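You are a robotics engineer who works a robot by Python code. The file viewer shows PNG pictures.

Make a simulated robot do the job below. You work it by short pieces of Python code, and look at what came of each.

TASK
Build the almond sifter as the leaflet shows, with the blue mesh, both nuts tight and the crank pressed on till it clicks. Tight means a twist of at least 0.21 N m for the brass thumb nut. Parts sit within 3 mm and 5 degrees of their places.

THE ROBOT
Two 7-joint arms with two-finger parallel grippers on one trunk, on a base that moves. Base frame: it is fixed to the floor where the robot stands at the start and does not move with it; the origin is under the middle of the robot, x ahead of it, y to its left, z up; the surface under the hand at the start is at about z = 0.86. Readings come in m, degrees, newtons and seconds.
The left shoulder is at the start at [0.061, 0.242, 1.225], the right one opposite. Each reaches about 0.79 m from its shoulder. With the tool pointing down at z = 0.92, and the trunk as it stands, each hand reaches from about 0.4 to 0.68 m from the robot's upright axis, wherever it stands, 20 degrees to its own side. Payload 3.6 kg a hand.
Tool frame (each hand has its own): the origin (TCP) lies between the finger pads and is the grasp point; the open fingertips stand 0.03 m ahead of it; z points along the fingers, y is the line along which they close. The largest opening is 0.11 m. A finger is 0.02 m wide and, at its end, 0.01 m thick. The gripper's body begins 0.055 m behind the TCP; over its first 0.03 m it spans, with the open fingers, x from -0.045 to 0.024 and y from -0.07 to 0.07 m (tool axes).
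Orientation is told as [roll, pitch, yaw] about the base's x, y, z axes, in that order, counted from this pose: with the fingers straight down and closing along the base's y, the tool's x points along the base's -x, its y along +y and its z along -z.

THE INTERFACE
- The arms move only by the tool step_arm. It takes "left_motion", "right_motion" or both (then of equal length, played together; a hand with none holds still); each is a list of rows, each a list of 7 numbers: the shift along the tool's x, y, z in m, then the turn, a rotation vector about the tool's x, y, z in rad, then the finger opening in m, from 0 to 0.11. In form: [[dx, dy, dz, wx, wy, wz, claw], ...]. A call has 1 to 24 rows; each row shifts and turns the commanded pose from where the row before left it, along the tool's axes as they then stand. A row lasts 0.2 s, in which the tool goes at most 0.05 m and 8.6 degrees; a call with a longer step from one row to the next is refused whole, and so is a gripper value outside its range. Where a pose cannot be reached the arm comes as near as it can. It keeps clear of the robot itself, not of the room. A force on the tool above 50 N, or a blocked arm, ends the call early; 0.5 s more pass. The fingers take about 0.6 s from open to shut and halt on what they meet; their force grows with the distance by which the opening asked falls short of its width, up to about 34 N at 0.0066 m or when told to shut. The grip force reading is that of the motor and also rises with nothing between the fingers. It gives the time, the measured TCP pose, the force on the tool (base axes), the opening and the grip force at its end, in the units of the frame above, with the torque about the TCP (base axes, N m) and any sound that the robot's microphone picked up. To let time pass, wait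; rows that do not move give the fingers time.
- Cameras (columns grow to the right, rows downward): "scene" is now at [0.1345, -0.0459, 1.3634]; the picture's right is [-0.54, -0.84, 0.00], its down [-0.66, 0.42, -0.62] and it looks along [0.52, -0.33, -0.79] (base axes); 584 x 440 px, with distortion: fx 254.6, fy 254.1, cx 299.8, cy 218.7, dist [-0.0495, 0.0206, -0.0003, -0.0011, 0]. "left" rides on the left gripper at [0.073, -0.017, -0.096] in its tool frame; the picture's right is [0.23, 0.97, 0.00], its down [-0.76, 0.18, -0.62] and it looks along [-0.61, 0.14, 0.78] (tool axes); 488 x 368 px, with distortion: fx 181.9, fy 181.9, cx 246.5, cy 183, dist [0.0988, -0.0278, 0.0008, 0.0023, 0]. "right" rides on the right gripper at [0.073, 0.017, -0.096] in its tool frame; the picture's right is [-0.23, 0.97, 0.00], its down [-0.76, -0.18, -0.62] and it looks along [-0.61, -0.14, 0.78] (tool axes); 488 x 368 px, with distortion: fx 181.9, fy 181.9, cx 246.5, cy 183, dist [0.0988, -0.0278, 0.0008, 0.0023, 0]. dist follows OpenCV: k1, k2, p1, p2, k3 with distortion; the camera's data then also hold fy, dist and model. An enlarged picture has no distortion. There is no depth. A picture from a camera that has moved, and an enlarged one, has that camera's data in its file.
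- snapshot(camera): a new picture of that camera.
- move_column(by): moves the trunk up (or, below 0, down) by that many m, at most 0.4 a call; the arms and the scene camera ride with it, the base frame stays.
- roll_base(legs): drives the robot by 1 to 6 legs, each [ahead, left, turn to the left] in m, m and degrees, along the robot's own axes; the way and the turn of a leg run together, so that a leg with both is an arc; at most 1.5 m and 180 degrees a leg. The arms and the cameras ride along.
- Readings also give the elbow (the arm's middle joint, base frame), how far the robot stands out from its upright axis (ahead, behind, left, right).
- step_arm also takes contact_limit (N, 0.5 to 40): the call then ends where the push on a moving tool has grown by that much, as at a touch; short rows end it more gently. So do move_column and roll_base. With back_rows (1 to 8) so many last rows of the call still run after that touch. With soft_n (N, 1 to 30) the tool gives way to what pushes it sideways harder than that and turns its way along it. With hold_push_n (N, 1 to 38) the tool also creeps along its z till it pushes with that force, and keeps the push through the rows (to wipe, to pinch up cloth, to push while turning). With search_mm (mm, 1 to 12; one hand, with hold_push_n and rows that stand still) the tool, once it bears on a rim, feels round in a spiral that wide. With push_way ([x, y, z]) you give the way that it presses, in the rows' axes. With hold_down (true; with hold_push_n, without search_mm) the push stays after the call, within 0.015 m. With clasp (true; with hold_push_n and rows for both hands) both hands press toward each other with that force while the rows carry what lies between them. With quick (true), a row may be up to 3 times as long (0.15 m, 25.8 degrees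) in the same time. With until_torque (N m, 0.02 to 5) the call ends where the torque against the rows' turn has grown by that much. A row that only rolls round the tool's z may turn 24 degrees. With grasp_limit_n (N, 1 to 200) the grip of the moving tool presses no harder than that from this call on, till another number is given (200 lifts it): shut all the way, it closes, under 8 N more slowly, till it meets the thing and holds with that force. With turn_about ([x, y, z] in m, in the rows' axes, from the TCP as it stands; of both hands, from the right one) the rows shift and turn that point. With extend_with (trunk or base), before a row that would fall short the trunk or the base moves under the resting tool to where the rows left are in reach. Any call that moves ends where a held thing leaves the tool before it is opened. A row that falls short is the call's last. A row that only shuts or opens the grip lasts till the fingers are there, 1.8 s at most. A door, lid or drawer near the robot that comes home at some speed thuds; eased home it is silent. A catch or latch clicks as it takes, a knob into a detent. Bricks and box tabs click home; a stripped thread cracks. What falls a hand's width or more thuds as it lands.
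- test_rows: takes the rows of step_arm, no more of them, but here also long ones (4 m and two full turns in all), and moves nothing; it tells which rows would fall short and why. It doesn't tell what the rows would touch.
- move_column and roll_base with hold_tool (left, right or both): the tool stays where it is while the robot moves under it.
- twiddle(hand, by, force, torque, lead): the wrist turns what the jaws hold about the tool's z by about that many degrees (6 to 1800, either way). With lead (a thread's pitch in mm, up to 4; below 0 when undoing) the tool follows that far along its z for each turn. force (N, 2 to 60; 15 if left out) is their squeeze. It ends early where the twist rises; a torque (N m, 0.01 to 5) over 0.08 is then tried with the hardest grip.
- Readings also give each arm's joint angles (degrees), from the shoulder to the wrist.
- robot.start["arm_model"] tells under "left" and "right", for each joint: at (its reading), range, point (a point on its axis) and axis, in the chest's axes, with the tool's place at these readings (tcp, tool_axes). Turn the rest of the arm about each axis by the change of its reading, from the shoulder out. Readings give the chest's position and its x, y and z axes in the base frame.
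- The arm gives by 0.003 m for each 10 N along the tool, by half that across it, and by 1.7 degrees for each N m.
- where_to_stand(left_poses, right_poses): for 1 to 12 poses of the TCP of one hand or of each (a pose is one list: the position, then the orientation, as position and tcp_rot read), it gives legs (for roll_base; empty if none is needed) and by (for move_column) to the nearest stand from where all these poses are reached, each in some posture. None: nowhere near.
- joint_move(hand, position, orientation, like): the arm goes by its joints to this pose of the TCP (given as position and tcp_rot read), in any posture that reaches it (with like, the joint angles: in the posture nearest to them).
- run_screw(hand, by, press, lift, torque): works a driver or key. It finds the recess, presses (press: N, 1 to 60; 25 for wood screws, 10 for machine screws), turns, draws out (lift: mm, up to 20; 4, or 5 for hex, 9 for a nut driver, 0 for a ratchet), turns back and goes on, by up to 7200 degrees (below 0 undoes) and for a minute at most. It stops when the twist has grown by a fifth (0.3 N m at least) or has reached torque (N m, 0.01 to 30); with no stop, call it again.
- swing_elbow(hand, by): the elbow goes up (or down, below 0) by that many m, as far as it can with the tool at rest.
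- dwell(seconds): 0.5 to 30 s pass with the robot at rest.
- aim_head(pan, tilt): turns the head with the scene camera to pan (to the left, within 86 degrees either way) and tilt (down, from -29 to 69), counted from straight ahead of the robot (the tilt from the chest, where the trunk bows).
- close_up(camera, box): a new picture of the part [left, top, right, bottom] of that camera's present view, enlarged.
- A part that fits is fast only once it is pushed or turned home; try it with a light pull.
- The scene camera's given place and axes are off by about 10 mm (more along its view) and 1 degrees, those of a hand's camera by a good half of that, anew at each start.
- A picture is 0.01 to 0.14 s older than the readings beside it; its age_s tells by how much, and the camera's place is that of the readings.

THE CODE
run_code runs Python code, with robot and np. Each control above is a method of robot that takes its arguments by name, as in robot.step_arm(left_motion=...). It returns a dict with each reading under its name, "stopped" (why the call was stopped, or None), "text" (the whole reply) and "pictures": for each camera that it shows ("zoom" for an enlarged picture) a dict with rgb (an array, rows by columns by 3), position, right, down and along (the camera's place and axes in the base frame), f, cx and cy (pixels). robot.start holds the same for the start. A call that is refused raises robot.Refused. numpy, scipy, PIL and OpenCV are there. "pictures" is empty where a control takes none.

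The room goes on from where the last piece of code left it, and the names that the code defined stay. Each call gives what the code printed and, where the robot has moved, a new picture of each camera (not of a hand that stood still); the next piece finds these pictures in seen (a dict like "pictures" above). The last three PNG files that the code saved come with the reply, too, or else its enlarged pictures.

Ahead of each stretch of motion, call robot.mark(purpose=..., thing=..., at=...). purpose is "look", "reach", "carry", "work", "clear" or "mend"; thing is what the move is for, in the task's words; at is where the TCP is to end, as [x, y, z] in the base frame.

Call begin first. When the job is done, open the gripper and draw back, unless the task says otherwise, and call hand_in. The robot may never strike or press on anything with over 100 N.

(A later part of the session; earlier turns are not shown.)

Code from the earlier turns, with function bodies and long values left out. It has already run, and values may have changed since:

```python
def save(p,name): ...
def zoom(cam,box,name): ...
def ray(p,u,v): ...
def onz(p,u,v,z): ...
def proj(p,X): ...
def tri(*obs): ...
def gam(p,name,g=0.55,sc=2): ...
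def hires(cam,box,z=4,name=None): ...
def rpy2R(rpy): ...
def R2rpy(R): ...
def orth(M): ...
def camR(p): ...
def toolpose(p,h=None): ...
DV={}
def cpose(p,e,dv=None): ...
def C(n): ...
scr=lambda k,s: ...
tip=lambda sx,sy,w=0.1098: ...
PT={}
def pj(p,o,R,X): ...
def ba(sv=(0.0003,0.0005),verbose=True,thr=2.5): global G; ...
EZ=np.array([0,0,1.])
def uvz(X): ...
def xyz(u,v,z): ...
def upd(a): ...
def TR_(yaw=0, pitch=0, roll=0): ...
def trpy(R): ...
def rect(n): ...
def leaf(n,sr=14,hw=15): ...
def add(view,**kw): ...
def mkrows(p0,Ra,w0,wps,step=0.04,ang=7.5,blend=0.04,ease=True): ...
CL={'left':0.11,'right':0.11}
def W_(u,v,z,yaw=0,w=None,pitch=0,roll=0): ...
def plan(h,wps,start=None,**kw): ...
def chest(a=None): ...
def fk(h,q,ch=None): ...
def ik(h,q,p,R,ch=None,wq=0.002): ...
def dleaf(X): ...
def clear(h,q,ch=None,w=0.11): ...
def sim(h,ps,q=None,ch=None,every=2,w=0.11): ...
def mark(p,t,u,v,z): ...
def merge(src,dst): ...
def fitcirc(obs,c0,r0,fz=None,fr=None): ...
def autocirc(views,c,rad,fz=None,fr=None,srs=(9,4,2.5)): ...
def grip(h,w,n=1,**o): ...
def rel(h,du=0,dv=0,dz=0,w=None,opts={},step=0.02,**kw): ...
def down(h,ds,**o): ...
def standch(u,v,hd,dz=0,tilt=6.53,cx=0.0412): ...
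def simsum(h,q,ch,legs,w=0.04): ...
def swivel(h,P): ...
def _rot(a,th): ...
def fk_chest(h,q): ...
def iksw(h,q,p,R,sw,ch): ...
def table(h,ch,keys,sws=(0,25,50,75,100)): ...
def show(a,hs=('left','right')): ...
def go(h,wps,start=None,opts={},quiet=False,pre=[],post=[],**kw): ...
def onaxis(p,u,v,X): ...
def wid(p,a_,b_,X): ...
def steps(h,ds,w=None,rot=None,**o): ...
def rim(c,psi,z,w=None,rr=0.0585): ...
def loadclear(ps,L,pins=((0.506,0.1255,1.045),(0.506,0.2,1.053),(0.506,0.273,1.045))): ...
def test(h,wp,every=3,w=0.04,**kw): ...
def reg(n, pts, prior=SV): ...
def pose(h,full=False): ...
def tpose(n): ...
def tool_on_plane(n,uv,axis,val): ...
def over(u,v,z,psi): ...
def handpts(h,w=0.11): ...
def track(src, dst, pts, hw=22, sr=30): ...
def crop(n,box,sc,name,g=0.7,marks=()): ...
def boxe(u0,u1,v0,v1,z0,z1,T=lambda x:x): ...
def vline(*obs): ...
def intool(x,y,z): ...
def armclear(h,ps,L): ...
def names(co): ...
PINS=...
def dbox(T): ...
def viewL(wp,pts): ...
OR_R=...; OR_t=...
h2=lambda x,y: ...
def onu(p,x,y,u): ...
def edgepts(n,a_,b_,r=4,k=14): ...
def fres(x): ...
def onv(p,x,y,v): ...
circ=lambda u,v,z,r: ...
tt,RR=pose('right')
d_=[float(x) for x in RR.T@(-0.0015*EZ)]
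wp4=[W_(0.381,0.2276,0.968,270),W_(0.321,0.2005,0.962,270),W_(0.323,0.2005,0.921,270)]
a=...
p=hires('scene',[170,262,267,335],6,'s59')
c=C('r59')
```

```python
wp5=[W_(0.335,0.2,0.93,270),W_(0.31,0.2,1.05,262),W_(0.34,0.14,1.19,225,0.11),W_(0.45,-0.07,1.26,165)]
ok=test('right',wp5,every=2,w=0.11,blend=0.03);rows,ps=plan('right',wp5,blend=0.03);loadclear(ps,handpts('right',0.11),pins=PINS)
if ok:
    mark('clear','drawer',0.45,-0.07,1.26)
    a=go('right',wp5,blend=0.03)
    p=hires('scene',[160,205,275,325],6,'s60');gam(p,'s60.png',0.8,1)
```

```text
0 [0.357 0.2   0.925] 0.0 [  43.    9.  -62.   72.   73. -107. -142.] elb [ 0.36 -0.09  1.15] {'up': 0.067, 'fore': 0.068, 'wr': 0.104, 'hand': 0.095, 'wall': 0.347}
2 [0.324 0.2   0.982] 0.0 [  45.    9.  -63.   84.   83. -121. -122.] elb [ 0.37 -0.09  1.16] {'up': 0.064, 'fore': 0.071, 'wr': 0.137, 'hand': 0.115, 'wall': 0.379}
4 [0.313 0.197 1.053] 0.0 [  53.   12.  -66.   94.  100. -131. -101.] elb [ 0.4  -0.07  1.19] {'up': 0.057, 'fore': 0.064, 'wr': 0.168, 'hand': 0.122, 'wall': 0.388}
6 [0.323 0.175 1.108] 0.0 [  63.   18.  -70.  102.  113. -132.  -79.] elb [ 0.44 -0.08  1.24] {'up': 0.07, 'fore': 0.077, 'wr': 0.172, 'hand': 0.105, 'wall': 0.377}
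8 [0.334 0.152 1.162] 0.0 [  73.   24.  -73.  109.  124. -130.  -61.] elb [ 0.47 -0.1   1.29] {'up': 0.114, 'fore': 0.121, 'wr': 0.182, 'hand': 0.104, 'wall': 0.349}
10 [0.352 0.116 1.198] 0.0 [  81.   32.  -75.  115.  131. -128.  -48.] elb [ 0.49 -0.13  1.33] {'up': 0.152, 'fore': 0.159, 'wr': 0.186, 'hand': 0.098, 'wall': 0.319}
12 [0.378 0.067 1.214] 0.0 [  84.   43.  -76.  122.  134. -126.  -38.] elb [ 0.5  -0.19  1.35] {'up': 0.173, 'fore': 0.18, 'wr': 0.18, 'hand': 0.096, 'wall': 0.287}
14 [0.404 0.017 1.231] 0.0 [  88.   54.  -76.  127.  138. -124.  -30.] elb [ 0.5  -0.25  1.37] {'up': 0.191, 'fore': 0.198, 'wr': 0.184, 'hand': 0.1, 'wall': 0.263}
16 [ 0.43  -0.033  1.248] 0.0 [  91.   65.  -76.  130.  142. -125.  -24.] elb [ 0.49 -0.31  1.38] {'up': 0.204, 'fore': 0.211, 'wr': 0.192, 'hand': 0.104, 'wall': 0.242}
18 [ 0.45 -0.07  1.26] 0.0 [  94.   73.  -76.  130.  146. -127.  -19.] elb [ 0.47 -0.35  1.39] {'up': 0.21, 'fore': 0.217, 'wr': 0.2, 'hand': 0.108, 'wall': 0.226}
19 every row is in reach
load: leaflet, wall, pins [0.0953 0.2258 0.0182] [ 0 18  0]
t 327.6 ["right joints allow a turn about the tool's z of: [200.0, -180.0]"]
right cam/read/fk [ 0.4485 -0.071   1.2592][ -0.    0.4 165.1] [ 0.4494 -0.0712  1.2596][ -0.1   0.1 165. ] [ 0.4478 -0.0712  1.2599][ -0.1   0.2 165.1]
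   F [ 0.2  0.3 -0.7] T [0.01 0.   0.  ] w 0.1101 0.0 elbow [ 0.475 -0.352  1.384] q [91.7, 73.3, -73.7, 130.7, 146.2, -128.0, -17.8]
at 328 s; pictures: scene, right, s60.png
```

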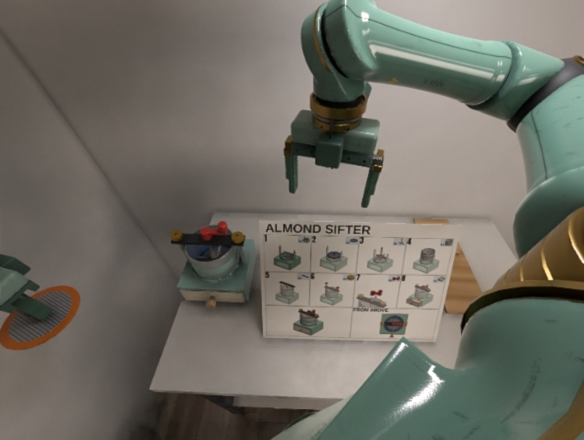

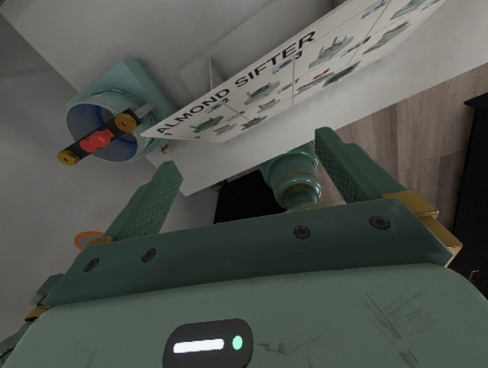

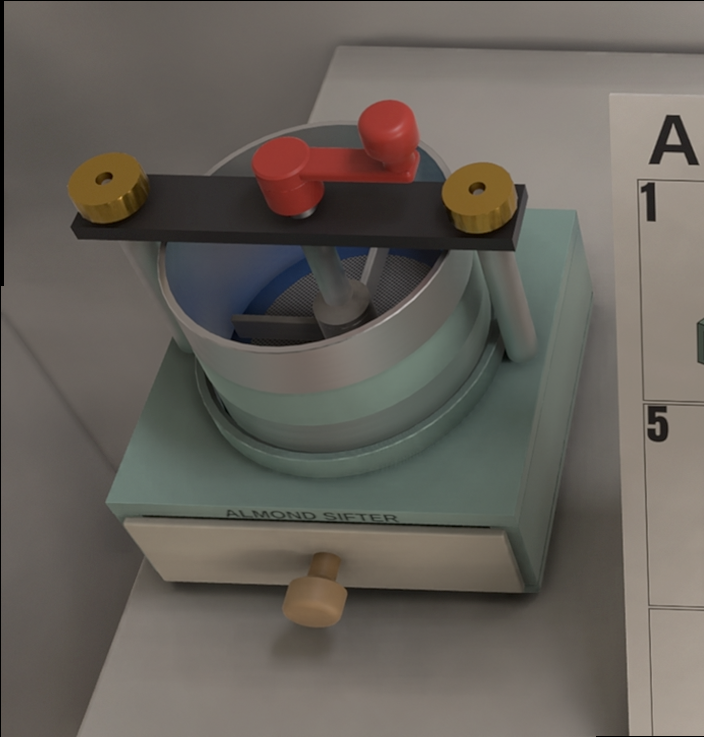

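```python
print(uvz(OR_t),trpy(OR_R))
wp6=[W_(0.312,0.222,0.985,10),W_(0.3205,0.215,0.909,10)]
if test('left',wp6,every=0,step=0.032):
    mark('carry','orange mesh (back to its place)',0.321,0.215,0.897)
    a=go('left',wp6,step=0.032)
    if not a['stopped']:
        d_=uvz(OR_t)-uvz(pose('left')[0]);print(d_)
        a=steps('left',[(d_[0],d_[1],d_[2]+0.003),0.002,0.001,0.001,0.001],contact_limit=3)
    p=hires('left',[130,0,360,225],4,'l61');gam(p,'l61.png',0.8,1)
```

```text
[0.3214 0.2146 0.8973] [ 0.246   0.0101 10.0559]
12 every row is in reach
t 330.6 ["left joints allow a turn about the tool's z of: [230.0, -120.0]"]
left cam/read/fk [0.3211 0.2149 0.9065][-0.2 -0.1  9.6] [0.3192 0.2162 0.9082][-0.2 -0.1  9.6] [0.3195 0.2142 0.9091][-0.2 -0.2  9.6]
   F [ 0.  -0.8 -0.7] T [-0.    0.04 -0.01] w 0.0128 19.9 elbow [0.087 0.311 1.248] q [69.4, -0.1, -113.1, 63.7, 97.6, -70.8, 57.7]
[ 0.0014 -0.0007 -0.0104]
t 332.2 ["left joints allow a turn about the tool's z of: [220.0, -120.0]", "stopped in row 5 (left hand): the force on the tool changed by as much as was asked; the commanded pose now lies on the row's line, as far along as the tool got"]
left cam/read/fk [0.3225 0.2146 0.8983][ 0.1 -0.  10. ] [0.321  0.2144 0.8975][ 0.1 -0.1 10. ] [0.3211 0.214  0.8989][ 0.1 -0.1  9.9]
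   F [ 0.6  1.  -0.2] T [-0.01  0.02  0.01] w 0.0128 19.8 elbow [0.092 0.303 1.238] q [67.9, -1.3, -113.1, 60.7, 97.1, -70.3, 56.6]
at 332 s; pictures: scene, left, l61.png
```

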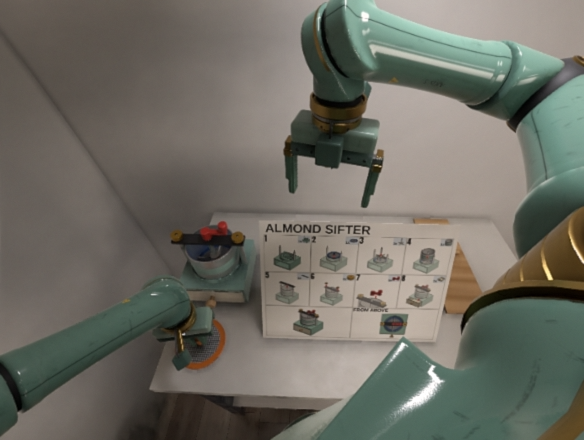

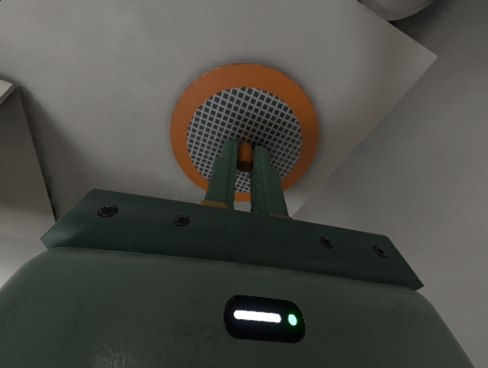

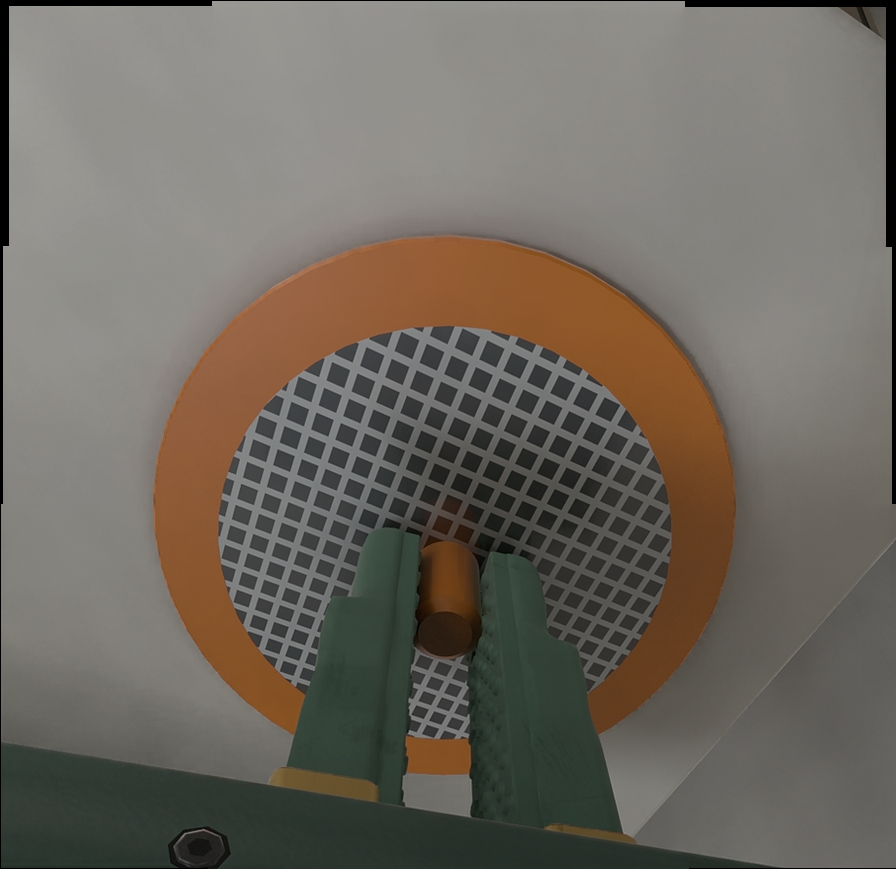

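```python
wp7=[W_(0.32,0.216,0.97,10,0.036),W_(0.22,0.29,1.2,10,0.11)]
if test('left',wp7,every=0):
    mark('clear','orange mesh',0.22,0.29,1.2)
    a=grip('left',0.036)
    a=go('left',wp7)
    p=hires('scene',[150,205,275,378],6,'s62');gam(p,'s62.png',0.8,1)
    p=hires('scene',[258,218,462,345],6,'s63');gam(p,'s63.png',0.8,1)
    p=hires('right',[45,50,185,180],6,'r62');gam(p,'r62.png',0.7,1)
```

```text
10 every row is in reach
t 335.3 ["left joints allow a turn about the tool's z of: [280.0, -130.0]"]
left cam/read/fk [0.22   0.2898 1.1996][ 0.1  0.  10.1] [0.2201 0.2888 1.1983][ 0.1 -0.2 10. ] [0.2196 0.288  1.2007][ 0.1 -0.2  9.9]
   F [-1.1 -0.4 -0.4] T [-0.01  0.02  0.01] w 0.1097 0.0 elbow [-0.034  0.419  1.446] q [108.4, 30.9, -106.9, 110.8, 128.0, -92.5, 71.1]
at 335 s; pictures: scene, left, s62.png, s63.png, r62.png
```

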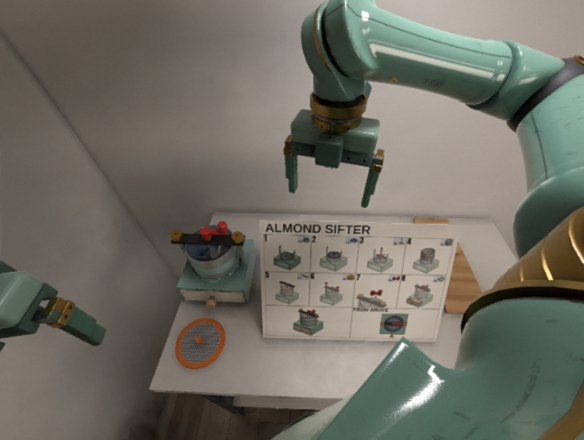

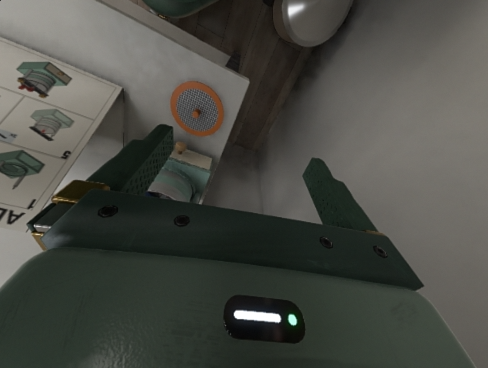

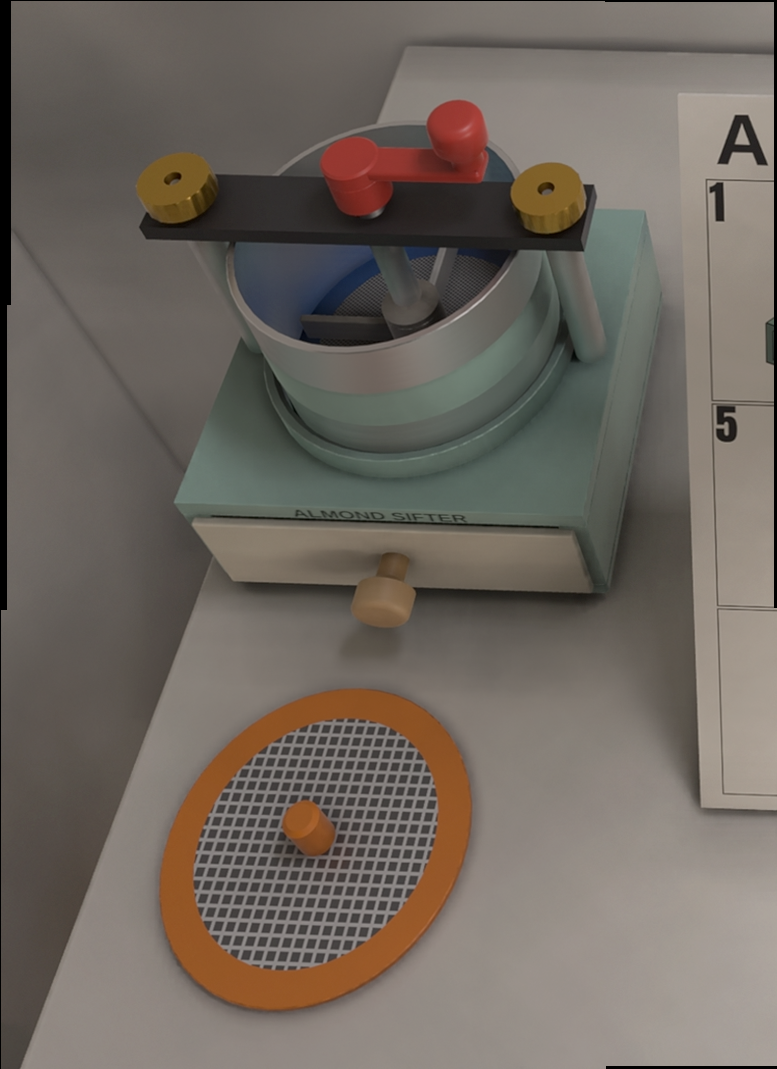

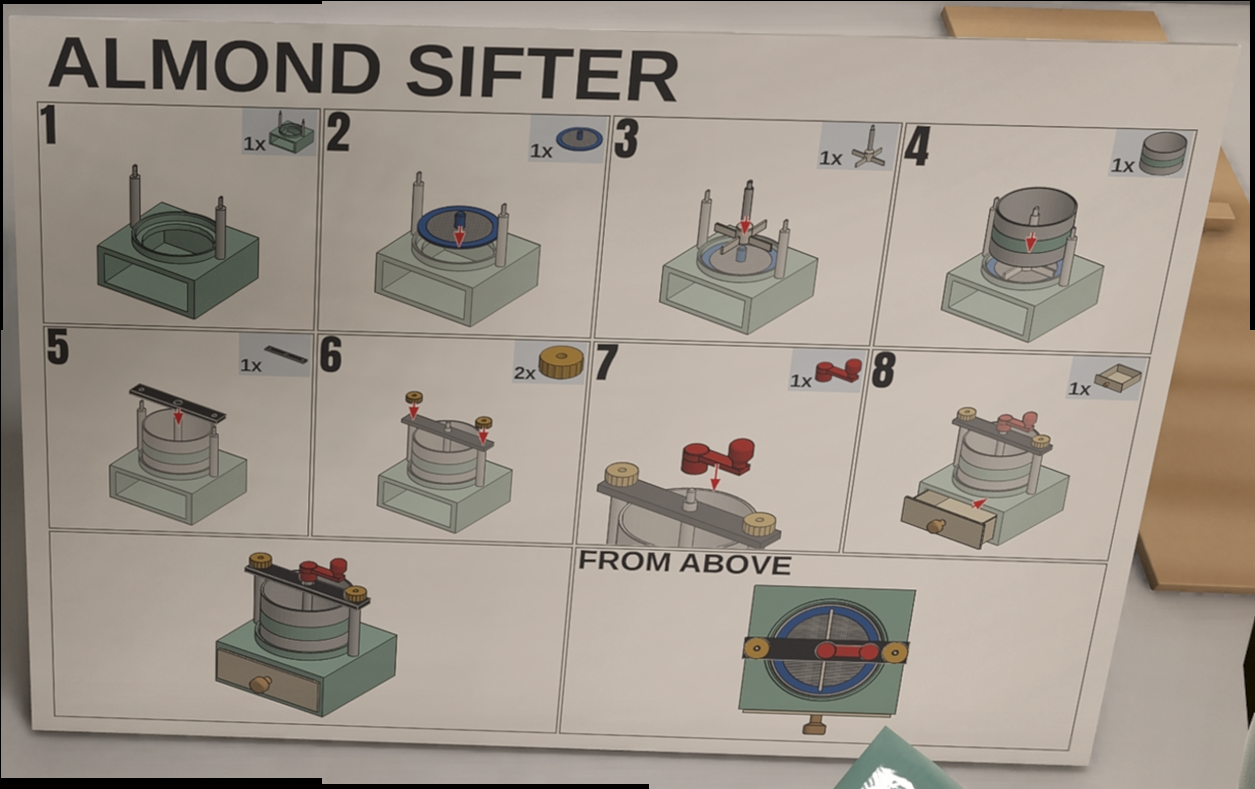

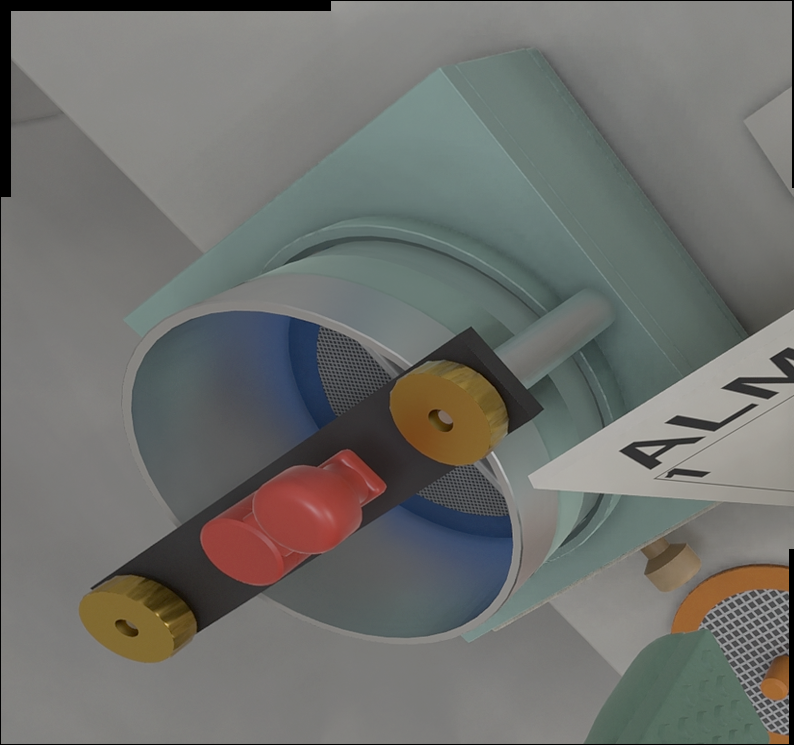

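```python
c=C('s62')
for nm,xy,k in [('orange peg',(301,818),'opeg'),('housing corner',(175,502),'hTFL'),('leaflet top left',(678,94),'TL'),('leaflet bottom left',(701,807),'BL')]:
    print(nm,'shift mm',((uvz(onz(c,*xy,PT[k][2]))-uvz(PT[k]))*1000).round(1))
```

```text
orange peg shift mm [ 0.5 -0.6 -0. ]
housing corner shift mm [-0.   0.2  0. ]
leaflet top left shift mm [1.  0.2 0. ]
leaflet bottom left shift mm [-0.4  0.2  0. ]
at 335 s; pictures: none, as the robot has not moved
```

Request:
hand_in()

```text
Handed in.
```

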